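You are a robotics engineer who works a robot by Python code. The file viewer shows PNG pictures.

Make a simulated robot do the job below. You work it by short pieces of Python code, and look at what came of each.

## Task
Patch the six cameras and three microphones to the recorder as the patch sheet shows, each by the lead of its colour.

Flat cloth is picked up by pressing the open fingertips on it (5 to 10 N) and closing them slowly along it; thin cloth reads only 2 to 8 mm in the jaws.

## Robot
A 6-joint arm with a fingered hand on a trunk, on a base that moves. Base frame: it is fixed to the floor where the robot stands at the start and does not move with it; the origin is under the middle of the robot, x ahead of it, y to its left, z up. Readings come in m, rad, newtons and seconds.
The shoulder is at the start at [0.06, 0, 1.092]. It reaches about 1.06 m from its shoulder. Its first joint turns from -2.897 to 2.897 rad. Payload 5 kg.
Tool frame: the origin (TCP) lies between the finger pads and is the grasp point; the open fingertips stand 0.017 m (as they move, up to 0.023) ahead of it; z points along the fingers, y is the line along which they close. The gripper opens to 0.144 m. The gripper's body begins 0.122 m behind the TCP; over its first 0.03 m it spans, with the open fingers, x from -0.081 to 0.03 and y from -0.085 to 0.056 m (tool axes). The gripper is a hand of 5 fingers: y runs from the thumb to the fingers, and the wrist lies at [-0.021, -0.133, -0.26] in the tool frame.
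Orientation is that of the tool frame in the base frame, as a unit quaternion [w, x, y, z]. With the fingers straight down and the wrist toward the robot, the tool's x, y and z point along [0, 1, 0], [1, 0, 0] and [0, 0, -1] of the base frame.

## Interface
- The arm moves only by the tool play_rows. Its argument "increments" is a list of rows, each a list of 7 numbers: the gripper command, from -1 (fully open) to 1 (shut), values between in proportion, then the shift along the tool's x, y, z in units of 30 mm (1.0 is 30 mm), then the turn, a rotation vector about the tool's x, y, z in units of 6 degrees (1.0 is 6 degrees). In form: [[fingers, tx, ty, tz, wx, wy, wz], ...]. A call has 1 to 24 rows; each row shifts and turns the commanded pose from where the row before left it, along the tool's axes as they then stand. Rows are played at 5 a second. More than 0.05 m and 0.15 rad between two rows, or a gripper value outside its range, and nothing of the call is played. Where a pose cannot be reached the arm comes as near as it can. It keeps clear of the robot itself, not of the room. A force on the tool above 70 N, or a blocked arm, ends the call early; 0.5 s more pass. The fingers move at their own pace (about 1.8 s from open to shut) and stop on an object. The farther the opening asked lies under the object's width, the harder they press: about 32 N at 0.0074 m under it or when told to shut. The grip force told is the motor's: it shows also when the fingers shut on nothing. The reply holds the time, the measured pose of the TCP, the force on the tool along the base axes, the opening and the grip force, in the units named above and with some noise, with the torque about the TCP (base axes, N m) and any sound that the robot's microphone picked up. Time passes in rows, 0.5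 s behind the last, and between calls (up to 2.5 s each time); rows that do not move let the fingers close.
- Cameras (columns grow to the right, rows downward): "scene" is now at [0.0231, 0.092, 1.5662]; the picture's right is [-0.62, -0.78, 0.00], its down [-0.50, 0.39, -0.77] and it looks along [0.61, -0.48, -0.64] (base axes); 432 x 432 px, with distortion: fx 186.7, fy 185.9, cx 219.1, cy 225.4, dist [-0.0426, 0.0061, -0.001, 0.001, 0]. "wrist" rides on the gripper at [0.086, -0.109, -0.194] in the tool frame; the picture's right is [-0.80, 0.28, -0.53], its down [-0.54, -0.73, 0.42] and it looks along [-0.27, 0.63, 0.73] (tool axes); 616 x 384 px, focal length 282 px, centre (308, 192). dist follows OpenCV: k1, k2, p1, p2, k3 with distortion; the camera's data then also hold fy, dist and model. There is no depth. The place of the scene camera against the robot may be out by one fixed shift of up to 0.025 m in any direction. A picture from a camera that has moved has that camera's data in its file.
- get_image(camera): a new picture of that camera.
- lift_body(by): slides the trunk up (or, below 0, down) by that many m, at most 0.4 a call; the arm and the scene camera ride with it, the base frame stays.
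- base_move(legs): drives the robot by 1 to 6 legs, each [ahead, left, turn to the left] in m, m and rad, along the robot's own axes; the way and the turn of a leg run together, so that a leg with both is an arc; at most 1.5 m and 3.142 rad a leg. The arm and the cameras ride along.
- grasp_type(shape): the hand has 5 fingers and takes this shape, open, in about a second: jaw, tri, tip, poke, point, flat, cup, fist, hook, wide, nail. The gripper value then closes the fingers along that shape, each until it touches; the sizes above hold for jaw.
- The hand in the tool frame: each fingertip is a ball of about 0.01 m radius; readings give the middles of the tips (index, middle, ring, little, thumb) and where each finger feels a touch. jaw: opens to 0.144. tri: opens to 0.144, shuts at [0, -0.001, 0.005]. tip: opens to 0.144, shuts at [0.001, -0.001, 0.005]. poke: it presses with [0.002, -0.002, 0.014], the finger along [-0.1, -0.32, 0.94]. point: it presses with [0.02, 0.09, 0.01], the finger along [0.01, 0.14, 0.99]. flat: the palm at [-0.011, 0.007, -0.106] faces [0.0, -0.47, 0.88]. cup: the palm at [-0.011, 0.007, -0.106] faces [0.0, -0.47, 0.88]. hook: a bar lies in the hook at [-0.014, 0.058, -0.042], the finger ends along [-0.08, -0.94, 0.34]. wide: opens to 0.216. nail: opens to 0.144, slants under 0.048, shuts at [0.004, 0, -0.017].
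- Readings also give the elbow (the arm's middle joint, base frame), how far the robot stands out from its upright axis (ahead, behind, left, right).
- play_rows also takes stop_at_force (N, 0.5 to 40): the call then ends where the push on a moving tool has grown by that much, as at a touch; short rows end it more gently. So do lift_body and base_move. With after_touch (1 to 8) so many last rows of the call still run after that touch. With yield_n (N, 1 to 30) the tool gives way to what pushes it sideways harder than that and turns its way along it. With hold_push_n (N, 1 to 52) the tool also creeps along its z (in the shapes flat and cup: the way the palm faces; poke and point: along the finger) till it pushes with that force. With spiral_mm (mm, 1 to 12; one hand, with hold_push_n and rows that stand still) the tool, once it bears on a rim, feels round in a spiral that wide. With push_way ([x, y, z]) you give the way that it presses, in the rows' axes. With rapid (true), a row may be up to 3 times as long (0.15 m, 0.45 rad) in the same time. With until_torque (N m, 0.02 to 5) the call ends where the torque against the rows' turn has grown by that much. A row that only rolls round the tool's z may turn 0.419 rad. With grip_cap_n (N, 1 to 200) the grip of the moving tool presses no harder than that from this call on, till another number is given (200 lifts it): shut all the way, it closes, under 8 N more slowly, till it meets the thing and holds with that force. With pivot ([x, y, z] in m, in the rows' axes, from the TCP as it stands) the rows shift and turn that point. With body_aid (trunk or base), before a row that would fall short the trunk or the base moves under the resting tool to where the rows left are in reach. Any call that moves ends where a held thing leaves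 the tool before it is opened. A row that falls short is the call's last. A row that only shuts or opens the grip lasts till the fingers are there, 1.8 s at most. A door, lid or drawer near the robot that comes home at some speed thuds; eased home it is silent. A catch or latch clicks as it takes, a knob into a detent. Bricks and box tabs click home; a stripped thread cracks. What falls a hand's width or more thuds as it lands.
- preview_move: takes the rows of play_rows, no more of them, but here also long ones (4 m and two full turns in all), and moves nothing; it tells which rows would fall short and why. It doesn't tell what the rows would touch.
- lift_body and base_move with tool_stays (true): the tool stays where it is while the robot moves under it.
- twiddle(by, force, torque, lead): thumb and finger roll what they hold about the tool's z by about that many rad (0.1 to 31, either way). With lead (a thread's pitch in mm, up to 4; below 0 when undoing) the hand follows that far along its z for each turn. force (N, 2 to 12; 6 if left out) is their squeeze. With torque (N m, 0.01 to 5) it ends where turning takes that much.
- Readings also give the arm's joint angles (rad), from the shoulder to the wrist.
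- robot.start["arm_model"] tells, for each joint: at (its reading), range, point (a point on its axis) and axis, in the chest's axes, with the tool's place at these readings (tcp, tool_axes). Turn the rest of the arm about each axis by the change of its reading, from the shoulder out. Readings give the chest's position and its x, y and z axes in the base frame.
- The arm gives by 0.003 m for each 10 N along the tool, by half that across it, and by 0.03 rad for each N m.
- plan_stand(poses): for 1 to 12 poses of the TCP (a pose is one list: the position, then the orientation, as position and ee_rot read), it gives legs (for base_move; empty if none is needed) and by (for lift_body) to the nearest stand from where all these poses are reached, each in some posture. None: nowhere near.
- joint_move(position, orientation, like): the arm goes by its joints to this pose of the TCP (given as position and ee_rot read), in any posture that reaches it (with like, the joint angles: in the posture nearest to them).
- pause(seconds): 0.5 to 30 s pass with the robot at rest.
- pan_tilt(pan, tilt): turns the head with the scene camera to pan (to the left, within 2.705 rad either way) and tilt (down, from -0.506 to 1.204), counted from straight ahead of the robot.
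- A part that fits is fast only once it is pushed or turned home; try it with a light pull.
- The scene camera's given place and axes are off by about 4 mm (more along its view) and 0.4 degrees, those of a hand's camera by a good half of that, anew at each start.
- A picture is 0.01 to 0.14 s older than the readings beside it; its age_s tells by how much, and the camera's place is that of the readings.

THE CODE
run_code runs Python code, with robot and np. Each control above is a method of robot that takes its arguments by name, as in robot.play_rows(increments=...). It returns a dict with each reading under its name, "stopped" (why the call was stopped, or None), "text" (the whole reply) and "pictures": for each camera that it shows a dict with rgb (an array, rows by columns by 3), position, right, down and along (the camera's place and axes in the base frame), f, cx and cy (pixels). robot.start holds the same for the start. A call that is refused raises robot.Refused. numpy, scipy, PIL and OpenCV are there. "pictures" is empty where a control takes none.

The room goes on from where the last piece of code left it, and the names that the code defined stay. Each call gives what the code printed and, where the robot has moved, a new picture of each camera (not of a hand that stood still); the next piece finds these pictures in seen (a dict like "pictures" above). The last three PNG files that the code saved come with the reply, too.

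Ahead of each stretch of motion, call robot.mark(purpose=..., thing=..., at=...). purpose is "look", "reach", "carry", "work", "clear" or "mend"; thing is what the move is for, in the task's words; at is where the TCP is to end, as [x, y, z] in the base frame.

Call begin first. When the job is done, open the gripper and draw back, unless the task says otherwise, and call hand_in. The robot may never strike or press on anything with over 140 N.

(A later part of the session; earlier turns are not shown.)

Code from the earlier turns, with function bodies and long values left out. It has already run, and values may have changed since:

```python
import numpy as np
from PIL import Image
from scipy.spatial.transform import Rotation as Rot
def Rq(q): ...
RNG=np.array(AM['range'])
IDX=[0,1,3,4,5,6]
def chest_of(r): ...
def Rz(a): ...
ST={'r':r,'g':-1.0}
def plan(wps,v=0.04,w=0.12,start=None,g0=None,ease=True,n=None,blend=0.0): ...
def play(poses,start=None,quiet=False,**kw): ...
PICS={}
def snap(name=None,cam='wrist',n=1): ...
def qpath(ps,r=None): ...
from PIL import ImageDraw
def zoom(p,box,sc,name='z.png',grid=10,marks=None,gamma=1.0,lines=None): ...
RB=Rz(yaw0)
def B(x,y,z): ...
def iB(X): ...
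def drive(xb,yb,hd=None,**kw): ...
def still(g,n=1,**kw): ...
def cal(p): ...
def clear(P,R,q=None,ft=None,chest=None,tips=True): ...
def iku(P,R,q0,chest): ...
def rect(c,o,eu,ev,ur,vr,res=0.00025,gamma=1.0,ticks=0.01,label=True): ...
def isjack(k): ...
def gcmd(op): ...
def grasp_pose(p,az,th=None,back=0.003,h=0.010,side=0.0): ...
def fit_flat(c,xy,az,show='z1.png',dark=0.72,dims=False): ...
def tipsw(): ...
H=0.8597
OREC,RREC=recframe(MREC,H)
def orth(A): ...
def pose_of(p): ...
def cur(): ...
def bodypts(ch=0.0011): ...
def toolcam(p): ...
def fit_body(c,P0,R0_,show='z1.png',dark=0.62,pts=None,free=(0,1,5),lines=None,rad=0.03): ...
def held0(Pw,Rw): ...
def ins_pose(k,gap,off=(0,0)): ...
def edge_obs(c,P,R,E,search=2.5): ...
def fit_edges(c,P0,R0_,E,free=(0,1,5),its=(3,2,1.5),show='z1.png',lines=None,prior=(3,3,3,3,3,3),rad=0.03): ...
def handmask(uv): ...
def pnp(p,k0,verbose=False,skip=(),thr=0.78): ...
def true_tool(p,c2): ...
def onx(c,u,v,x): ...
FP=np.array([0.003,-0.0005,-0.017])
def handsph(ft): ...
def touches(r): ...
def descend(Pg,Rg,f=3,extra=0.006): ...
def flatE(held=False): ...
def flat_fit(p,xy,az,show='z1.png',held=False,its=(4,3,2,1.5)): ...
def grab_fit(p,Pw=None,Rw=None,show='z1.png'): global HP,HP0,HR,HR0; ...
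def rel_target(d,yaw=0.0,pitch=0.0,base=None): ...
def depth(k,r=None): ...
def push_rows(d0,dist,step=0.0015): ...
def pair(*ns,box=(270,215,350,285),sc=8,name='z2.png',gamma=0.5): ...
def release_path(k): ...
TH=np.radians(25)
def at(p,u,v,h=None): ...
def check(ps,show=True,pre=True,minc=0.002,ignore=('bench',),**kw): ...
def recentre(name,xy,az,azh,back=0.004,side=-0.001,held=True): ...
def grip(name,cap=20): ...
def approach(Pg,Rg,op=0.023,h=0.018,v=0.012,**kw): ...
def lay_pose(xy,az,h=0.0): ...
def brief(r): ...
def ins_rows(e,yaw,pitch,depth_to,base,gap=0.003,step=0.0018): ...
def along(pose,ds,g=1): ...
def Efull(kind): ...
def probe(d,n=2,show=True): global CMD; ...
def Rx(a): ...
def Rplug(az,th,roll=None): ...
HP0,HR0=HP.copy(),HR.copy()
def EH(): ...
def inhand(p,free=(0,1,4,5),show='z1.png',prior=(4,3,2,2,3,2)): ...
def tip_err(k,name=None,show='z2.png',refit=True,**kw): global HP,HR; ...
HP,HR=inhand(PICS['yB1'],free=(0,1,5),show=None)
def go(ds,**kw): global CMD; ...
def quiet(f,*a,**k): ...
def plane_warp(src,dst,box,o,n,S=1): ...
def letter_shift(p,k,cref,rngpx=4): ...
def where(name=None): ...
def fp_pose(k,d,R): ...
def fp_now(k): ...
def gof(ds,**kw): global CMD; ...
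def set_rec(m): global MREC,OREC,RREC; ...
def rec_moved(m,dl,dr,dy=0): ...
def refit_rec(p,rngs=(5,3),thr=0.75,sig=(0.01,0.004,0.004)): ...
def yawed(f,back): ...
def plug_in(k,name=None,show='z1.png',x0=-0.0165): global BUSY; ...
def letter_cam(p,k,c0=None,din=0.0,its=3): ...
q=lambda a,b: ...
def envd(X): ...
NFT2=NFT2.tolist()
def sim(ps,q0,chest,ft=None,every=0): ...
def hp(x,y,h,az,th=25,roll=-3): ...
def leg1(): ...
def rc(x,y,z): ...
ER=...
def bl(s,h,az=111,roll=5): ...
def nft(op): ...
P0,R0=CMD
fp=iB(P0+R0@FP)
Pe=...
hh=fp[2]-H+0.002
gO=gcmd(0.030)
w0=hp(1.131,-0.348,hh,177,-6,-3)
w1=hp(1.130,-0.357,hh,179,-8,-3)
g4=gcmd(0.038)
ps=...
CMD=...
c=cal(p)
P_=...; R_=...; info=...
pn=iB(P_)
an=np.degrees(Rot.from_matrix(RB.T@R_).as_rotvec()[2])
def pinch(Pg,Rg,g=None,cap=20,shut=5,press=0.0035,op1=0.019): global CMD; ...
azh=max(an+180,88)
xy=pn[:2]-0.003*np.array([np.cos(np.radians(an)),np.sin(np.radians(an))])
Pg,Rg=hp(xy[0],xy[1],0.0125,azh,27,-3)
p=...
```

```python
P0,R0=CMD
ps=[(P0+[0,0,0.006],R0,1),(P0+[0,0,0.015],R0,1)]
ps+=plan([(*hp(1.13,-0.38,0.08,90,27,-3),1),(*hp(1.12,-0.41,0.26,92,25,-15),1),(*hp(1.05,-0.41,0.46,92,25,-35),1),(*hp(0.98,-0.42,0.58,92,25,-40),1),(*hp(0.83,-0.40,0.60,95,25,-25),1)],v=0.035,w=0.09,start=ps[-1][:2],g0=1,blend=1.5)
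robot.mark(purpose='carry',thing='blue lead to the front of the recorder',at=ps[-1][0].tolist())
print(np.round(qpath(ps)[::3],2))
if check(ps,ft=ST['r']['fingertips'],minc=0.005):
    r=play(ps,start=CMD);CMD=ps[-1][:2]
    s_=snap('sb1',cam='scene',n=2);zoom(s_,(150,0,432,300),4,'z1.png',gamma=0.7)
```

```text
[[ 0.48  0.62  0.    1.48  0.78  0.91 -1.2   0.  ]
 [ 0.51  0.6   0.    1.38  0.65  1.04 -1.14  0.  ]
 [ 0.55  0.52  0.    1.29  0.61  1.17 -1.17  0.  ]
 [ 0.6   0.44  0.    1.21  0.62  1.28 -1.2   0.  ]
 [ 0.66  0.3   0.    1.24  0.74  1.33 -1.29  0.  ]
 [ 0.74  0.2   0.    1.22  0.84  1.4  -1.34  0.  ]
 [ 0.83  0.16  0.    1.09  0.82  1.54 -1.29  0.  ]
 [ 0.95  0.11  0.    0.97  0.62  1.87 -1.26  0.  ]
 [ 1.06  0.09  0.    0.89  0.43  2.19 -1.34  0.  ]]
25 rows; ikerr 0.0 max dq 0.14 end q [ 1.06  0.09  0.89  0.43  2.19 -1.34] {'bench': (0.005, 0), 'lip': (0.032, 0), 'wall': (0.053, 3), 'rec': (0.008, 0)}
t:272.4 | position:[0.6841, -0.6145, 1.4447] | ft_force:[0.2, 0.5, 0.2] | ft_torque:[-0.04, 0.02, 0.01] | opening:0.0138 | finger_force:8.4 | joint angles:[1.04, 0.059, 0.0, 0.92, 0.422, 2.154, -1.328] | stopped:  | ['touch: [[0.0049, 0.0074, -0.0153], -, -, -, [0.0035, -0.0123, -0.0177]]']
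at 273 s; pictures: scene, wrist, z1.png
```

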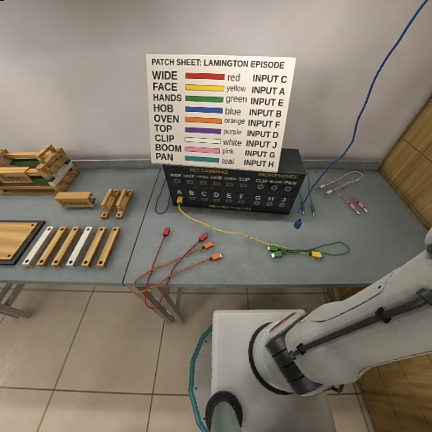

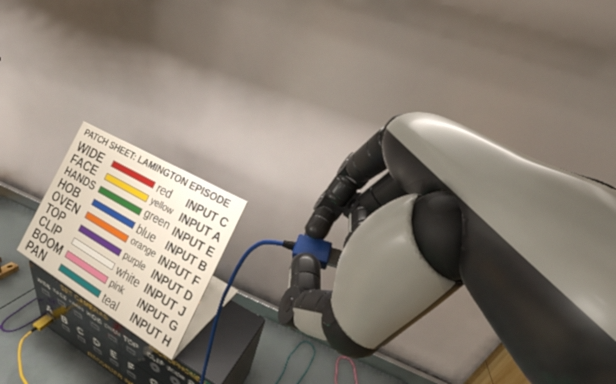

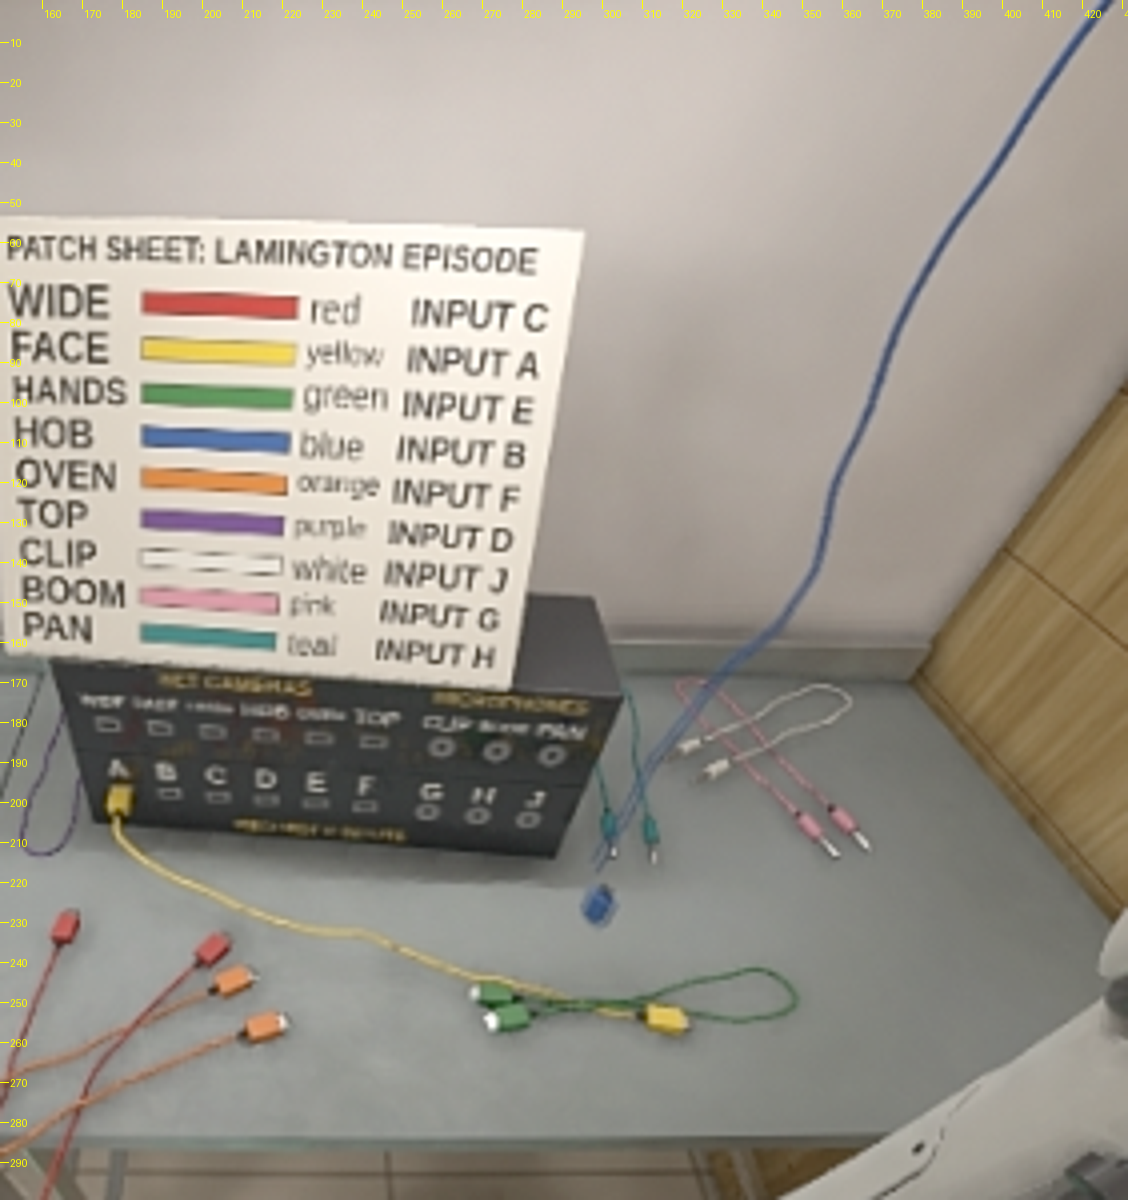

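```python
def bmap(p=None,name='m.png',xr=(0.56,1.0),yr=(-0.62,0.32),res=0.0006,h=0.004,marks=None):
    p=p or snap(cam='scene',n=6);c=cal(p)
    im=rect(c,B(0,0,H+h),-RB[:,1],-RB[:,0],(-yr[1],-yr[0]),(-xr[1],-xr[0]),res=res,gamma=0.7,ticks=0.05,label=False);d=ImageDraw.Draw(im)
    f=lambda x,y:((yr[1]-y)/res,(xr[1]-x)/res)
    for y in np.arange(np.ceil(yr[0]/0.05),yr[1]/0.05)*0.05:
        u_=f(0,y)[0];d.line([(u_,0),(u_,8)],fill=(255,255,0));d.text((u_+2,8),f'{y:.2f}',fill=(255,255,0))
        for x in np.arange(np.ceil(xr[0]/0.05),xr[1]/0.05)*0.05: u_,v_=f(x,y);d.ellipse([u_-1,v_-1,u_+1,v_+1],fill=(255,255,0))
    for x in np.arange(np.ceil(xr[0]/0.05),xr[1]/0.05)*0.05: d.text((2,f(x,0)[1]-5),f'{x:.2f}',fill=(255,255,0))
    for m_ in marks or []: d.line([f(*q) for q in m_],fill=(0,255,255))
    im.save(name);return p
s_=bmap(snap('sb1',cam='scene',n=4))
for h in(0,0.03,0.06): print(h,np.round(at(s_,299,226,h),3))
p=snap('b9',n=3);pair('b8','b9',box=(260,210,350,285),gamma=0.6)
```

```text
0 [ 0.848 -0.344  0.86 ]
0.03 [ 0.825 -0.328  0.89 ]
0.06 [ 0.802 -0.311  0.92 ]
at 278 s; pictures: m.png, z2.png
```

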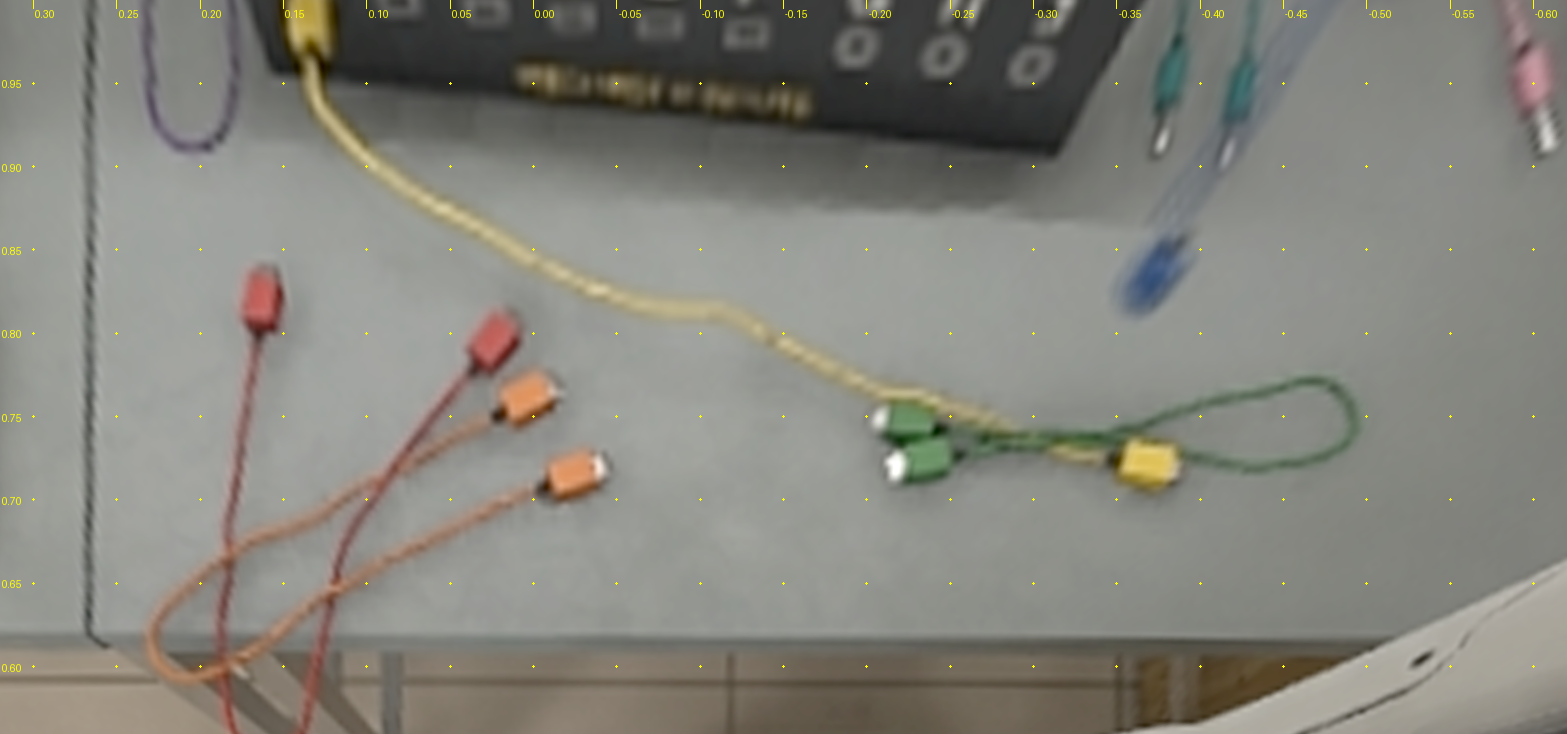

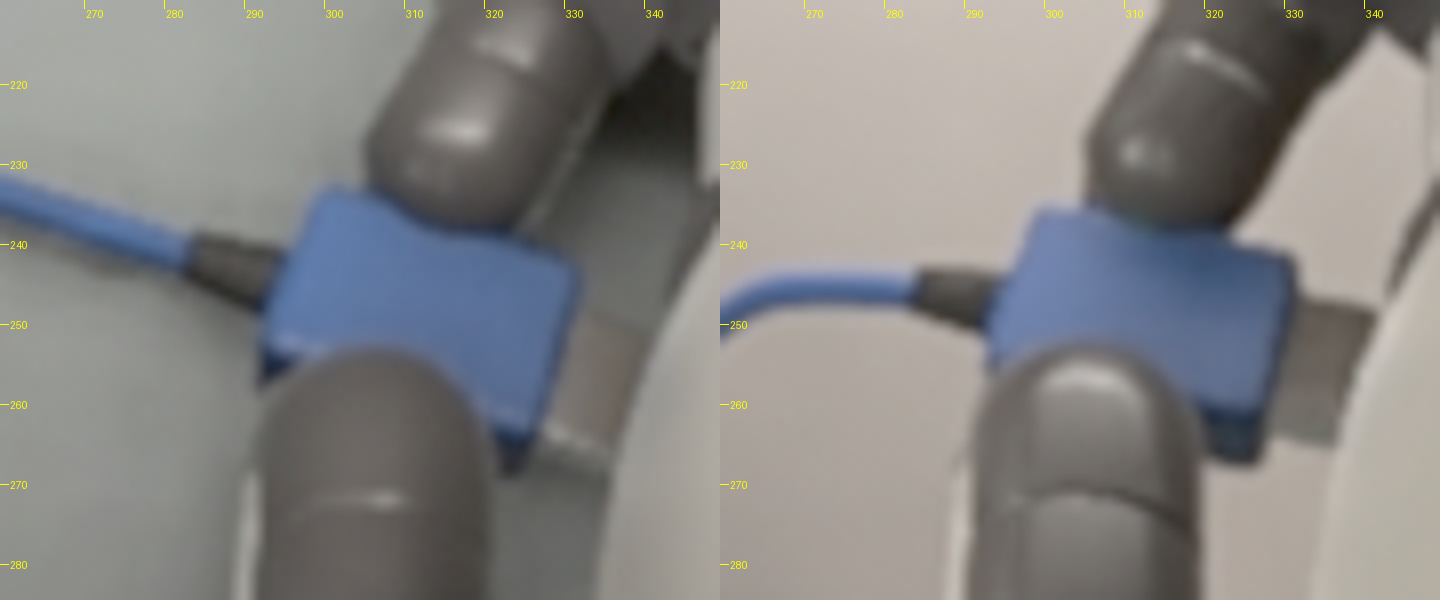

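```python
ch=chest_of(ST['r']);qref=np.array([-0.53,0.06,0,2.14,-1.28,1.47,2.34])
def az_range(x,y,ch,step=15):
    out={}
    P,R=hp(x,y,0.0125,0);q0,e=iku(P,R,qref,ch)
    for sgn in(-1,1):
        q=q0.copy()
        for az in range(0,sgn*181,sgn*step):
            for a_ in(az-sgn*10,az-sgn*5,az) if az else (0,):
                P,R=hp(x,y,0.0125,a_);q,e=iku(P,R,q,ch)
            marg=np.minimum(q[IDX]-RNG[IDX,0],RNG[IDX,1]-q[IDX]);c_=clear(P,R,q,ft=NFT2,chest=ch);c_.pop('bench')
            out[az]='ok' if marg.min()>0.03 and e<1e-3 and min(c_.values())>0.002 else ('q%d'%IDX[marg.argmin()] if marg.min()<=0.03 else min(c_,key=c_.get))
    return ' '.join(f'{a}:{v}' for a,v in sorted(out.items()) if v!='ok' and -125<a<170)
for nm,ch_ in(('here',ch),('M',(ch[0]-RB[:,0]*0.155,ch[1]))):
    for x,y in((0.68,-0.12),(0.73,-0.37),(0.80,-0.3),(0.84,-0.2),(0.72,-0.02),(0.82,0.16)):
        print(nm,x,y,az_range(x,y,ch_))
```

```text
here 0.68 -0.12 -120:q6 -105:q6 -90:q6 -75:q6 0:q3 15:q3 30:q3 45:q3 60:q3 75:q3 90:q3 105:q3 120:q3 135:q3
here 0.73 -0.37 -120:rec -105:rec -90:rec -30:q3 -15:q3 0:q3 15:q3 30:q3 45:q3 60:q3 75:q3
here 0.8 -0.3 -120:rec -105:rec -90:sheet -75:rec -60:rec -15:q3 0:q3 15:q3 30:q3 45:q3 60:q3 75:q3 150:rec 165:rec
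here 0.84 -0.2 -120:q6 -105:rec -90:rec -75:sheet -60:sheet -45:sheet 15:q3 30:q3 45:q3 60:q3 75:q3 90:q3 105:rec 120:rec 135:rec 150:rec 165:rec
here 0.72 -0.02 -120:q6 -105:q6 -90:q6 -75:q6 30:q3 45:q3 60:q3 75:q3 90:q3 105:q3 120:q3 135:q3
here 0.82 0.16 -120:q6 -105:q6 -90:q5 -75:q5 165:sheet
M 0.68 -0.12 -120:q6 -105:q6 30:q3 45:q3 60:q3 75:q3 90:q3
M 0.73 -0.37 -120:rec -105:rec -90:rec 30:q3
M 0.8 -0.3 -120:rec -105:rec -90:sheet -75:rec -60:rec 150:rec 165:rec
M 0.84 -0.2 -120:q5 -105:q5 -90:rec -75:sheet -60:sheet -45:sheet 105:rec 120:rec 135:rec 150:rec 165:rec
M 0.72 -0.02 -120:q6 -105:sheet 60:q3 75:q3
M 0.82 0.16 -120:q5 -105:q5 -90:q5 -75:q5 -60:q5 -45:q5 165:sheet
at 278 s; pictures: none, as the robot has not moved
```

```python
ps=plan([(*hp(0.835,-0.295,0.605,95,25,-25),1)],start=CMD,g0=1,n=8,ease=False)
ps+=plan([(*hp(0.835,-0.30,0.565,95,25,-24),1),(*hp(0.835,-0.36,0.50,95,25,-22),1),(*hp(0.84,-0.50,0.28,95,25,-12),1),(*hp(0.83,-0.61,0.09,93,27,-3),1),(*hp(0.825,-0.63,0.03,92,27,-3),1)],v=0.03,w=0.08,start=ps[-1][:2],g0=1,blend=1.0)
Pl,Rl=hp(0.825,-0.632,0.0135,92,27,-3)
robot.mark(purpose='carry',thing='blue lead, laid out to take its other end the right way round',at=Pl.tolist())
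if check(ps+[(Pl,Rl,1)],ft=ST['r']['fingertips'],minc=0.005):
    r=play(ps,start=CMD);CMD=ps[-1][:2]
    s_=bmap(yr=(-0.8,0.1))
```

```text
33 rows; ikerr 0.0 max dq 0.08 end q [ 1.16  0.65  1.45  0.39  1.57 -1.85] {'bench': (0.004, 32), 'rwall': (0.036, 32)}
t:286.4 | position:[0.6027, -0.8398, 0.8762] | ft_force:[0.0, 0.5, 0.0] | ft_torque:[-0.03, 0.01, -0.01] | opening:0.0124 | finger_force:9.1 | joint angles:[1.161, 0.599, 0.0, 1.468, 0.38, 1.571, -1.831] | stopped:  | ['touch: [[0.0042, 0.0087, -0.0153], -, -, -, [0.0031, -0.0103, -0.015]]']
at 286 s; pictures: scene, wrist, m.png
```

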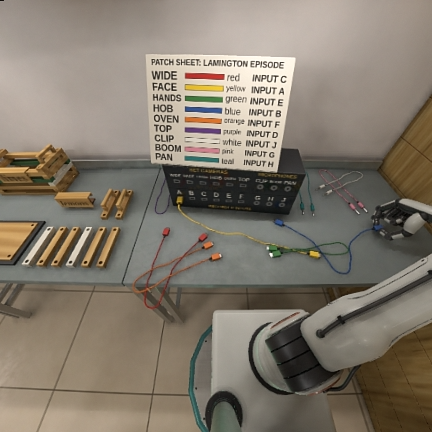

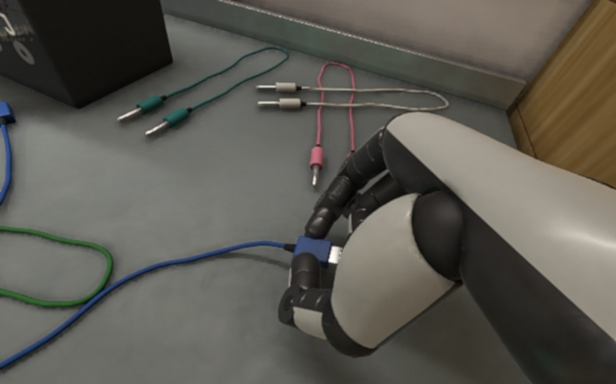

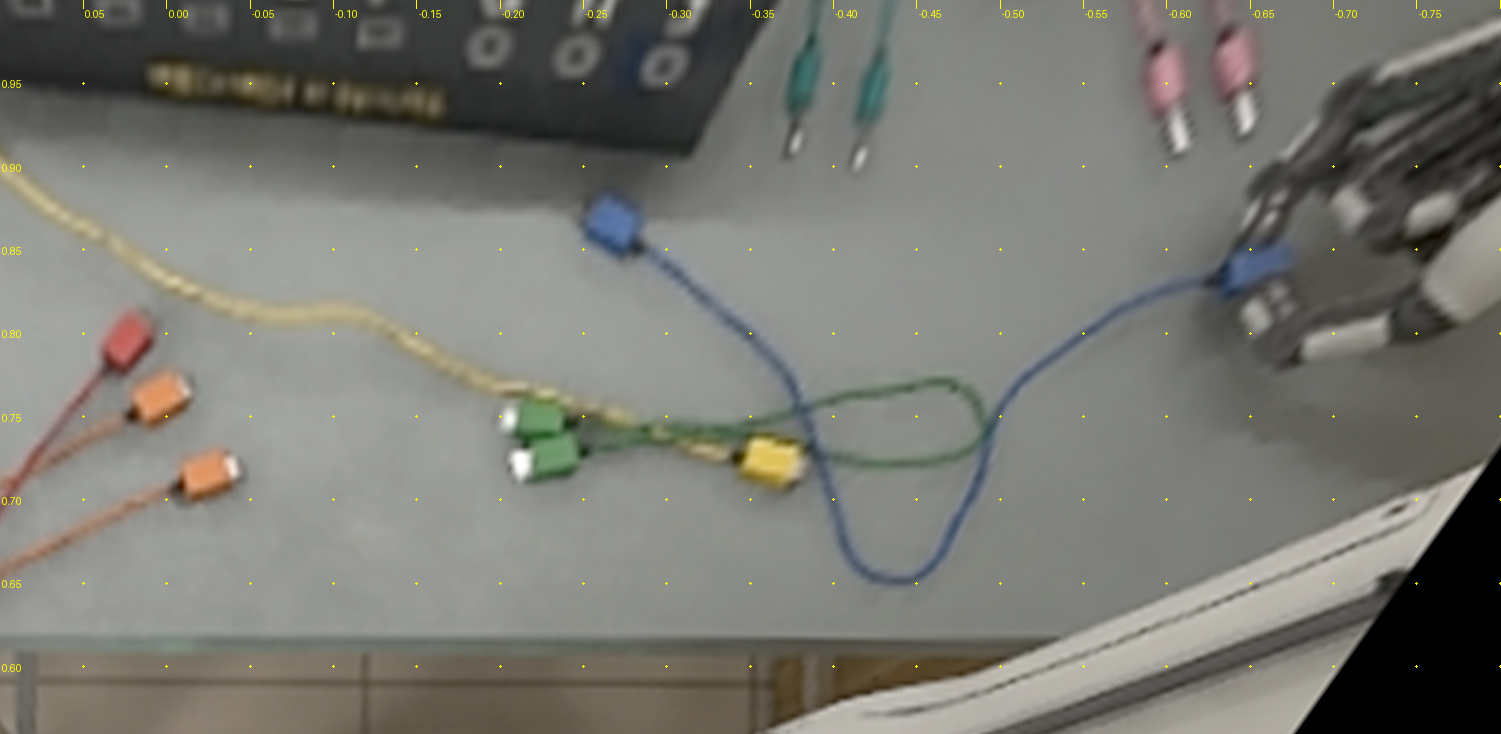

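```python
r=play([(Pl+[0,0,h],Rl,1) for h in(0.009,0.004,0.001,-0.001)],start=CMD,stop_at_force=3,quiet=True);CMD=cur() if r['stopped'] else (Pl-[0,0,0.001],Rl)
gO=gcmd(0.030);P0,R0=CMD
ps=[(P0+[0,0,0.001],R0,gO),(P0+[0,0,0.006],R0,gO)]+plan([(P0+[0,0,0.05],R0,gO),(*hp(0.90,-0.52,0.17,85),gO),(*hp(0.975,-0.43,0.20,80),gO)],v=0.03,w=0.08,start=(P0+[0,0,0.006],R0),g0=gO,blend=1)
robot.mark(purpose='reach',thing='blue lead, first plug',at=hp(0.863,-0.265,0.0125,45)[0].tolist())
if check(ps,ft=nft(0.03),minc=0.01):
    r=play(ps,start=CMD);r=drive(0.22,-0.174);CMD=cur()
    p=snap('b10',n=4);Image.fromarray((255*(p['rgb']/255.)**0.7).astype(np.uint8)).resize((1232,768),Image.BICUBIC).save('w.png')
```

```text
15 rows; ikerr 0.0 max dq 0.09 end q [ 0.72  0.14  1.69  0.5   1.18 -1.08] {'bench': (0.002, 0), 'rwall': (0.036, 2)}
t:291.8 | position:[0.8071, -0.6942, 1.0426] | ft_force:[-0.4, 0.5, -0.5] | ft_torque:[0.01, -0.04, -0.01] | opening:0.0307 | finger_force:0.0 | joint angles:[0.716, 0.127, 0.0, 1.703, 0.501, 1.159, -1.073] | stopped:  | []
t:293.4 | position:[0.6626, -0.6197, 1.0434] | ft_force:[-0.8, 0.6, -0.3] | ft_torque:[0.0, -0.04, 0.0] | opening:0.0307 | finger_force:0.0 | joint angles:[0.714, 0.127, 0.0, 1.698, 0.494, 1.161, -1.063] | stopped:  | []
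base in bench frame [ 0.218 -0.178] -0.295 tcp [ 0.8161 -0.3962  1.0434]
at 293 s; pictures: scene, wrist, w.png
```

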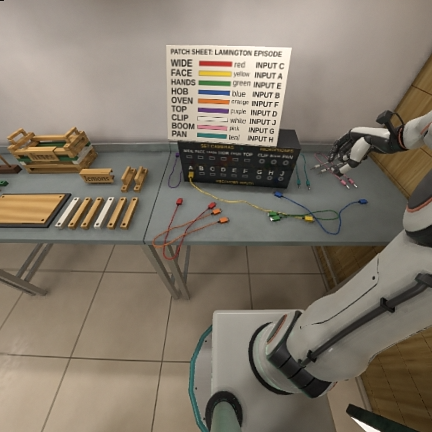

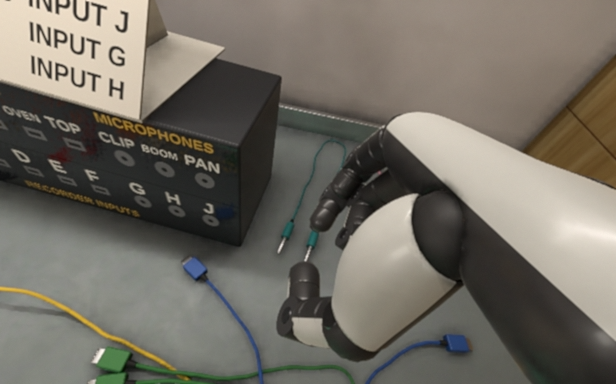

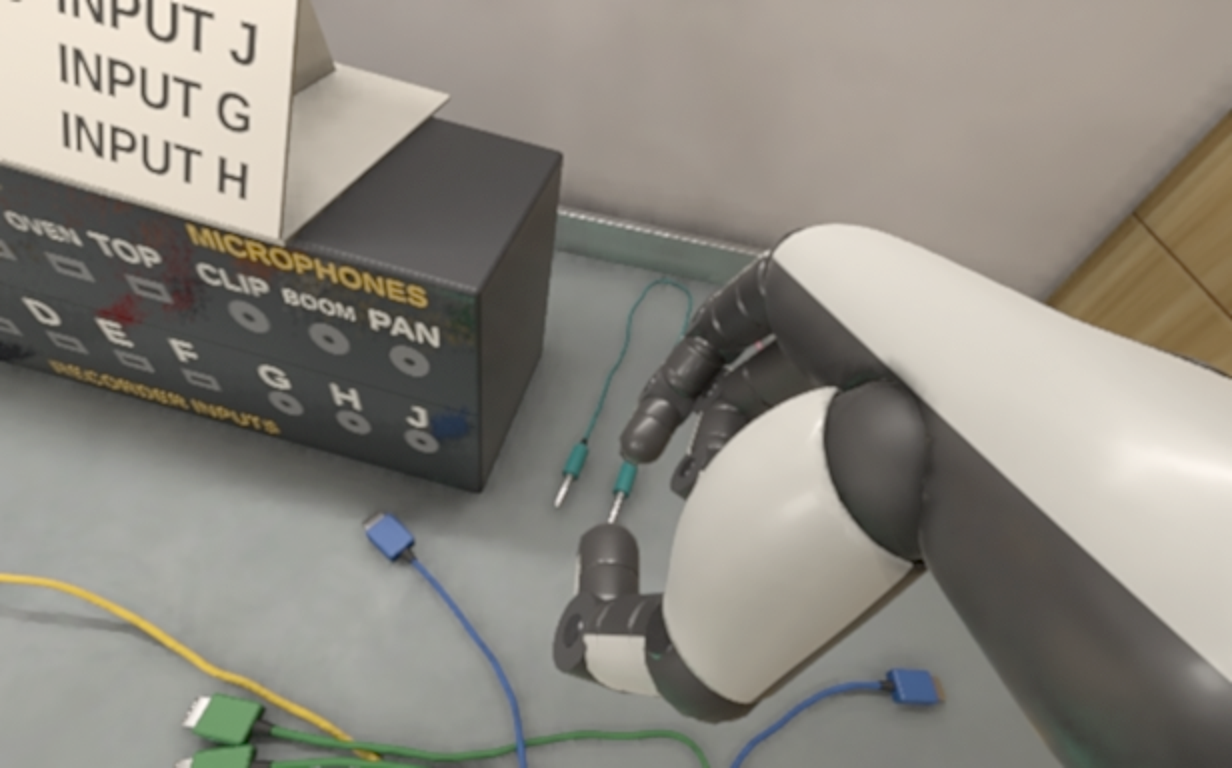

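```python
p=PICS['b10'];refit_rec(p,rngs=(4,),thr=0.8,sig=(0.002,0.002,0.002))
pr,azr=flat_fit(p,at(p,195,267.5,0.012)[:2],np.radians(55))
for az in(np.degrees(azr),50,45,40):
    Pg,Rg=grasp_pose(pr,np.radians(az),back=0.007,h=0.0125);c_=clear(Pg,Rg,ft=nft(0.028));print(round(az),{k:round(v,3) for k,v in c_.items() if v<0.03})
```

```text
11 ['OVEN', 'TOP', 'CLIP', 'BOOM', 'PAN', 'D', 'E', 'F', 'G', 'H', 'J'] [ 0.7 -0.7  5.4  0.1 -0.  -0.   1.4 -2.7  1.1] rms 0.09
recorder since start: left end [34.2  8.7] right end -5.0 yaw -4.72
plug [ 0.8608 -0.2654  0.8657] 56.4 {0: -0.19, 1: 0.07, 2: 0.01, 3: 0.76, 4: -0.05, 5: -0.42}
56 {'bench': 0.001, 'rec': 0.0}
50 {'bench': 0.001, 'rec': 0.006}
45 {'bench': 0.001, 'rec': 0.011}
40 {'bench': 0.001, 'rec': 0.016}
at 293 s; pictures: z1.png
```

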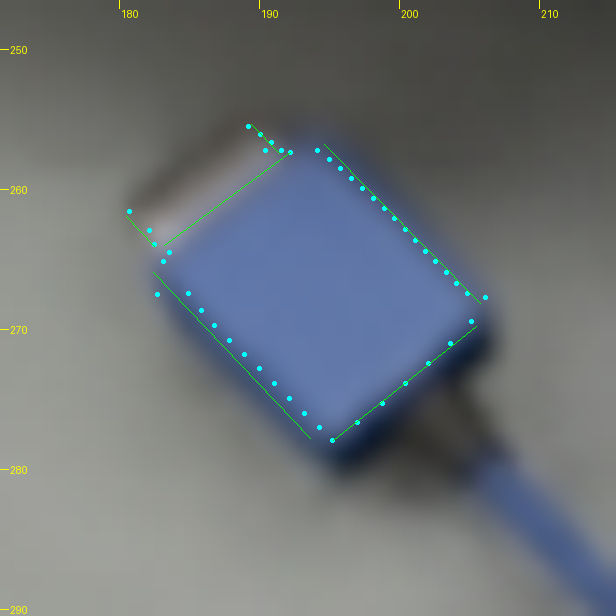

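```python
gO=gcmd(0.028)
Pg,Rg=grasp_pose(pr,np.radians(50),back=0.007,h=0.0125)
ps=plan([(*hp(0.825,-0.31,0.10,62),gO),(Pg+[0,0,0.028]-RREC[:,0]*0.003,Rg,gO)],v=0.028,w=0.07,start=CMD,g0=gO,blend=1.2)
if check(ps,ft=nft(0.028),minc=0.003):
    r=play(ps,start=CMD);CMD=ps[-1][:2]
    pr,azr,_=recentre('b11',pr[:2],azr,None,held=True)
    azh=min(azr,np.radians(51));Pg,Rg=grasp_pose(pr,azh,back=0.007,h=0.0125,side=-0.0005)
    print({k:round(v,3) for k,v in clear(Pg,Rg,ft=nft(0.028)).items() if v<0.03})
```

```text
10 rows; ikerr 0.0 max dq 0.28 end q [0.25 0.05 2.22 0.35 0.08 0.21] {'bench': (0.029, 9), 'rec': (0.009, 9)}
t:295.8 | position:[0.7392, -0.5087, 0.8811] | ft_force:[0.0, -0.3, 0.2] | ft_torque:[0.01, -0.02, 0.02] | opening:0.0272 | finger_force:0.0 | joint angles:[0.26, 0.056, 0.0, 2.215, 0.485, 0.084, 0.075] | stopped:  | []
plug [ 0.8599 -0.2653  0.8657] 56.4 {0: -0.11, 1: 0.14, 2: -0.7, 3: 0.17, 4: -0.32, 5: 0.07}
{'bench': 0.001, 'rec': 0.006}
at 296 s; pictures: scene, wrist, z1.png
```

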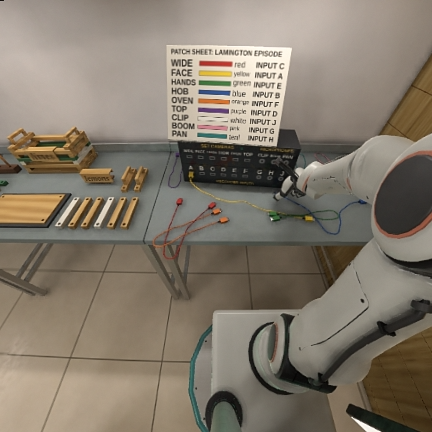

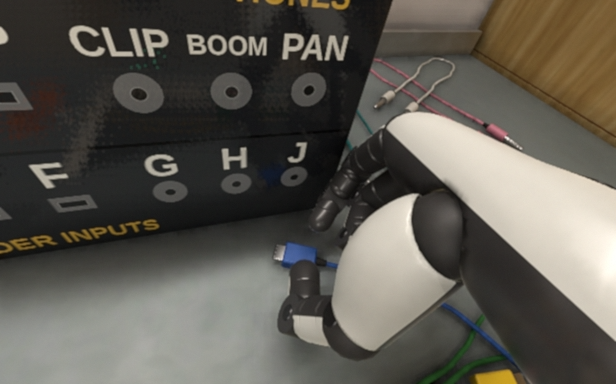

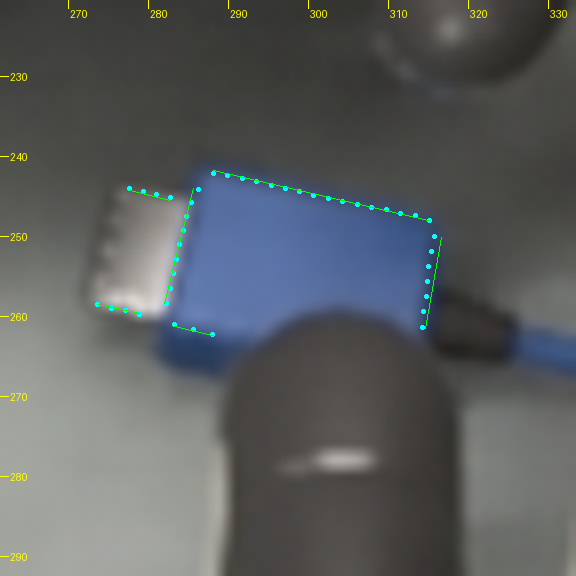

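```python
def Rins(): return RREC@RB.T@Rplug(0,TH)
Pi,Ri=fp_pose('B',[-62,0,6],Rins())
down=plan([(Pg,Rg,1)],v=0.004,start=CMD,g0=1,ease=False)
up=plan([(Pg+[0,0,0.03],Rg,1),(*hp(0.835,-0.25,0.10,48),1),(*hp(0.82,-0.15,0.14,20),1),(*hp(0.84,-0.0,0.11,0),1),(Pi,Ri,1)],v=0.022,w=0.06,start=(Pg,Rg),g0=1,blend=1)
Q=qpath(down+up);print(np.round(Q[:,IDX+[7]],2))
```

```text
[[ 0.26  0.06  2.22  0.45  0.07  0.11  0.  ]
 [ 0.26  0.07  2.22  0.56  0.07 -0.    0.  ]
 [ 0.26  0.07  2.22  0.69  0.06 -0.13  0.  ]
 [ 0.26  0.08  2.22  0.86  0.05 -0.29  0.  ]
 [ 0.26  0.09  2.22  1.05  0.05 -0.48  0.  ]
 [ 0.26  0.1   2.22  1.26  0.05 -0.7   0.  ]
 [ 0.26  0.11  2.22  1.47  0.05 -0.91  0.  ]
 [ 0.26  0.11  2.23  1.67  0.05 -1.11  0.  ]
 [ 0.26  0.09  2.22  1.13  0.06 -0.57  0.  ]
 [ 0.26  0.06  2.21  0.55  0.09 -0.01  0.  ]
 [ 0.24  0.01  2.21  0.13  0.14  0.41  0.  ]
 [ 0.22 -0.05  2.22 -0.11  0.19  0.64  0.  ]
 [ 0.19 -0.09  2.22 -0.26  0.24  0.8   0.  ]
 [ 0.14 -0.12  2.23 -0.56  0.31  1.14  0.  ]
 [ 0.07 -0.14  2.23 -0.78  0.39  1.39  0.  ]
 [ 0.01 -0.15  2.22 -0.92  0.49  1.55  0.  ]
 [-0.05 -0.15  2.21 -1.02  0.59  1.66  0.  ]
 [-0.12 -0.15  2.2  -1.08  0.7   1.75  0.  ]
 [-0.18 -0.14  2.17 -1.13  0.81  1.81  0.  ]
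 [-0.23 -0.12  2.15 -1.17  0.91  1.85  0.  ]
 [-0.29 -0.1   2.11 -1.2   1.02  1.9   0.  ]
 [-0.35 -0.06  2.07 -1.23  1.12  1.94  0.  ]
 [-0.41 -0.    2.03 -1.25  1.21  1.99  0.  ]
 [-0.46  0.05  1.97 -1.27  1.29  2.03  0.  ]
 [-0.51  0.12  1.91 -1.28  1.38  2.06  0.  ]
 [-0.55  0.18  1.84 -1.29  1.46  2.08  0.  ]
 [-0.58  0.24  1.77 -1.3   1.54  2.1   0.  ]
 [-0.62  0.31  1.69 -1.31  1.62  2.11  0.  ]
 [-0.64  0.38  1.62 -1.31  1.67  2.12  0.  ]
 [-0.65  0.45  1.54 -1.32  1.71  2.12  0.  ]
 [-0.66  0.52  1.46 -1.32  1.75  2.12  0.  ]
 [-0.67  0.59  1.38 -1.33  1.79  2.11  0.  ]
 [-0.68  0.65  1.3  -1.34  1.83  2.1   0.  ]
 [-0.69  0.68  1.26 -1.34  1.85  2.09  0.  ]]
at 296 s; pictures: none, as the robot has not moved
```

```python
for az in(44,51,54):
  for th in(21,23,25,28):
    P,R=grasp_pose(pr,np.radians(az),th=np.radians(th),back=0.007,h=0.0125,side=-0.0005)
    Q=qpath(plan([(P,R,1)],n=10,start=CMD,g0=1,ease=False));print(az,th,np.round(Q[[0,2,4,6,9]][:,[4,5]].T,2).tolist(),round(clear(P,R,ft=nft(0.028))['rec'],3))
```

```text
44 21 [[0.12, -0.43, -0.83, -1.07, -1.25], [0.08, 0.08, 0.1, 0.13, 0.19]] 0.01
44 23 [[0.18, -0.33, -0.82, -1.14, -1.39], [0.07, 0.06, 0.07, 0.1, 0.14]] 0.011
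44 25 [[0.24, -0.17, -0.81, -1.32, -1.67], [0.07, 0.05, 0.05, 0.06, 0.1]] 0.012
44 28 [[0.35, 0.28, -0.74, -2.33, -2.32], [0.07, 0.03, 0.01, 0.03, 0.07]] 0.014
51 21 [[0.3, 0.16, -0.01, -0.2, -0.5], [0.08, 0.07, 0.07, 0.06, 0.06]] 0.004
51 23 [[0.37, 0.37, 0.38, 0.38, 0.39], [0.08, 0.07, 0.06, 0.04, 0.03]] 0.005
51 25 [[0.43, 0.61, 0.86, 1.17, 1.67], [0.08, 0.06, 0.05, 0.05, 0.05]] 0.006
51 28 [[0.54, 0.97, 1.4, 1.72, 1.98], [0.07, 0.07, 0.07, 0.09, 0.13]] 0.007
54 21 [[0.38, 0.4, 0.42, 0.44, 0.46], [0.08, 0.08, 0.07, 0.07, 0.07]] 0.001
54 23 [[0.44, 0.6, 0.77, 0.93, 1.16], [0.08, 0.08, 0.07, 0.07, 0.08]] 0.002
54 25 [[0.5, 0.8, 1.08, 1.3, 1.53], [0.08, 0.08, 0.08, 0.09, 0.12]] 0.003
54 28 [[0.6, 1.07, 1.4, 1.6, 1.76], [0.08, 0.08, 0.11, 0.13, 0.18]] 0.004
at 296 s; pictures: none, as the robot has not moved
```

```python
HB=-0.0011   # where a lying plug's underside proved to be, from H
def held_fit(name,back=0.007,show='z1.png',use_pnp=True):
    """pose of the plug that lies on the bench between the shut fingers, in the tool frame"""
    global HP,HR,HP0,HR0
    p=snap(name,n=6);r=ST['r'];Pw,Rw=pose_of(p);P2,R2=np.array(r['position']),Rq(r['ee_rot'])
    Pw=(Pw+P2)/2;Rw=orth((Rw+R2+2*CMD[1])/4)
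    P0_,Rp=held0(Pw-[0,0,HB],Rw);P0_=P0_+Rp[:,0]*(back-0.003)
    HP,HR,info=fit_edges(toolcam(p),P0_,Rp,EH(),show=show,its=(4,3,2,1.5),prior=(6,)*6)
    ft=np.array(r['fingertips']);mid=Rp.T@((ft[0]+ft[4])/2-FP)
    HP0,HR0=HP.copy(),HR.copy()
    print('held',np.round(Rp.T@(HP-FP)*1000,2),np.round(np.degrees(Rot.from_matrix(Rp.T@HR).as_rotvec()),1),info,'finger mid',np.round(mid*1000,1))
    return p
Pg,Rg=grasp_pose(pr,np.radians(51),th=np.radians(22.8),back=0.007,h=0.0125,side=-0.0005)
if pinch(Pg,Rg): p=held_fit('b12');print(ST['r']['joint angles'])
```

```text
t:300.3 | position:[0.7412, -0.5126, 0.854] | ft_force:[-2.1, 1.5, 6.7] | mean force:[-1.36, 1.34, 7.38] | ft_torque:[0.09, 0.06, 0.03] | opening:0.0173 | finger_force:19.7 | joint angles:[0.248, 0.115, 0.0, 2.21, 0.314, 0.038, 0.234] | stopped:  | ['touch: [[0.0011, 0.0116, -0.0138], -, -, -, [0.0012, -0.0119, -0.0115]]']
touch world [[0.8654, -0.2809, 0.008], None, None, None, [0.8478, -0.2654, 0.0048]]
tips [0.0129 0.0132] tool [0.0047, 0.0179, -0.0173] [0.0047, -0.0176, -0.0195]
held [ 8.51  0.41 -6.17] [-0.  -0.   1.7] {0: -0.12, 1: 0.08, 2: -0.12, 3: 0.01, 4: -0.9, 5: 0.07, 6: 0.45} finger mid [ 1.  -0.6  2. ]
[0.248, 0.115, 0.0, 2.21, 0.314, 0.038, 0.234]
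at 300 s; pictures: scene, wrist, z1.png
```

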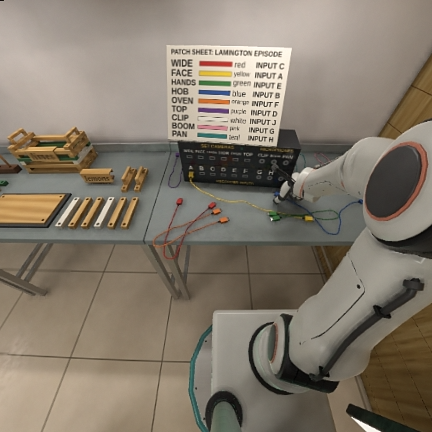

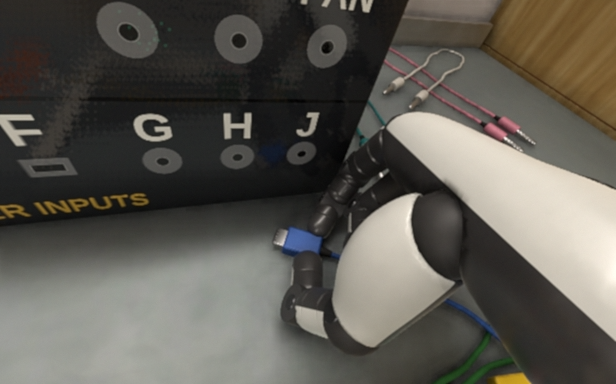

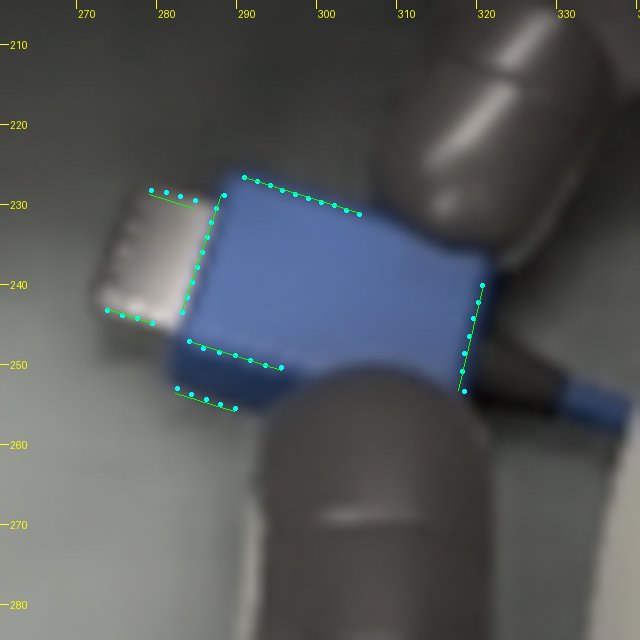

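```python
p=PICS['b12'];c2=pnp(p,'B');Pt,Rt=true_tool(p,c2);P0_,Rp=held0(Pt-[0,0,-0.0015],Rt);print('height by pnp',np.round(Rp.T@(P0_-FP)*1000,1))
def ray_shift(dz):
    """move the held plug along the camera's line of sight so that it is dz higher"""
    global HP,HP0
    d=HP0-toolcam(PICS['b12'])['position'];d=d/(d@HR0[:,2]);HP0=HP0+d*dz;HP=HP+d*dz
    print('held now',np.round(HR0.T@(HP0-FP)*1000,1))
ray_shift(-0.001)
def carry_rows(wps,k,gap=0.03,v=0.026,w=0.065,lift=(0.005,0.012)):
    P0,R0=CMD;Pi,Ri=ins_pose(k,gap)
    ps=[(P0+[0,0,h],R0,1) for h in lift]
    return ps+plan([(P0+[0,0,0.035],R0,1)]+[(*w_,1) for w_ in wps]+[(Pi-RREC[:,0]*0.025+[0,0,0.012],Ri,1),(Pi,Ri,1)],v=v,w=w,start=ps[-1][:2],g0=1,blend=1.2)
ps=carry_rows([hp(0.835,-0.25,0.11,46,23),hp(0.83,-0.15,0.15,20,23),hp(0.84,-0.02,0.12,0,23)],'B')
robot.mark(purpose='carry',thing='blue lead, first plug, to input B',at=ps[-1][0].tolist())
if check(ps,ft=ST['r']['fingertips'],minc=0.004):
    r=play(ps,start=CMD);CMD=ps[-1][:2];KK='B';print(r['fingertips'])
    inhand(snap(n=4),free=(0,1,5),show=None)
    e,ang=tip_err('B','b13');bmap(yr=(-0.7,0.2))
```

```text
pnp 4 shift [0.5 2.  0.2] rot [ 1.  -0.5 -0.6] rms 0.26 {}
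height by pnp [ 4.   0.  -6.8]
held now [ 8.5 -0.4 -7.2]
26 rows; ikerr 0.0 max dq 0.2 end q [-0.67  0.73  1.17 -1.35  1.95  2.01] {'bench': (0.005, 0), 'rec': (0.005, 2), 'sheet': (0.038, 25)}
t:307.2 | position:[0.8758, -0.1862, 0.9035] | ft_force:[0.1, -0.2, 0.7] | ft_torque:[-0.01, -0.02, -0.02] | opening:0.016 | finger_force:19.7 | joint angles:[-0.67, 0.719, 0.0, 1.175, -1.349, 1.948, 2.005] | stopped:  | ['touch: [[0.0021, 0.0105, -0.0126], -, -, -, [0.0015, -0.0091, -0.0145]]']
[[0.0045, 0.0179, -0.016], [-0.0118, -0.0033, -0.0828], [-0.0362, -0.0052, -0.0932], [-0.0535, -0.0081, -0.0994], [0.0047, -0.0176, -0.0195]]
in hand moved [0.3 0.5 0. ] [-0.   0.   0.6] {0: 0.05, 1: -0.07, 2: 0.2, 3: -0.21, 4: -0.66, 5: 0.15, 6: 0.38}
pnp 6 shift [-1.2  6.7 -0.7] rot [ 0.4  0.2 -0.3] rms 0.24 {'C': [0.1, -0.7]}
in hand moved [0.3 0.4 0. ] [-0.   0.7  0.3] {0: 0.06, 1: -0.06, 2: 0.17, 3: -0.22, 4: -0.7, 5: 0.15, 6: 0.37}
tip-socket (in,left,up) mm [-29.43   6.21   1.12] angles [-0.   1.   0.2]
at 307 s; pictures: scene, wrist, z1.png, z2.png, m.png
```

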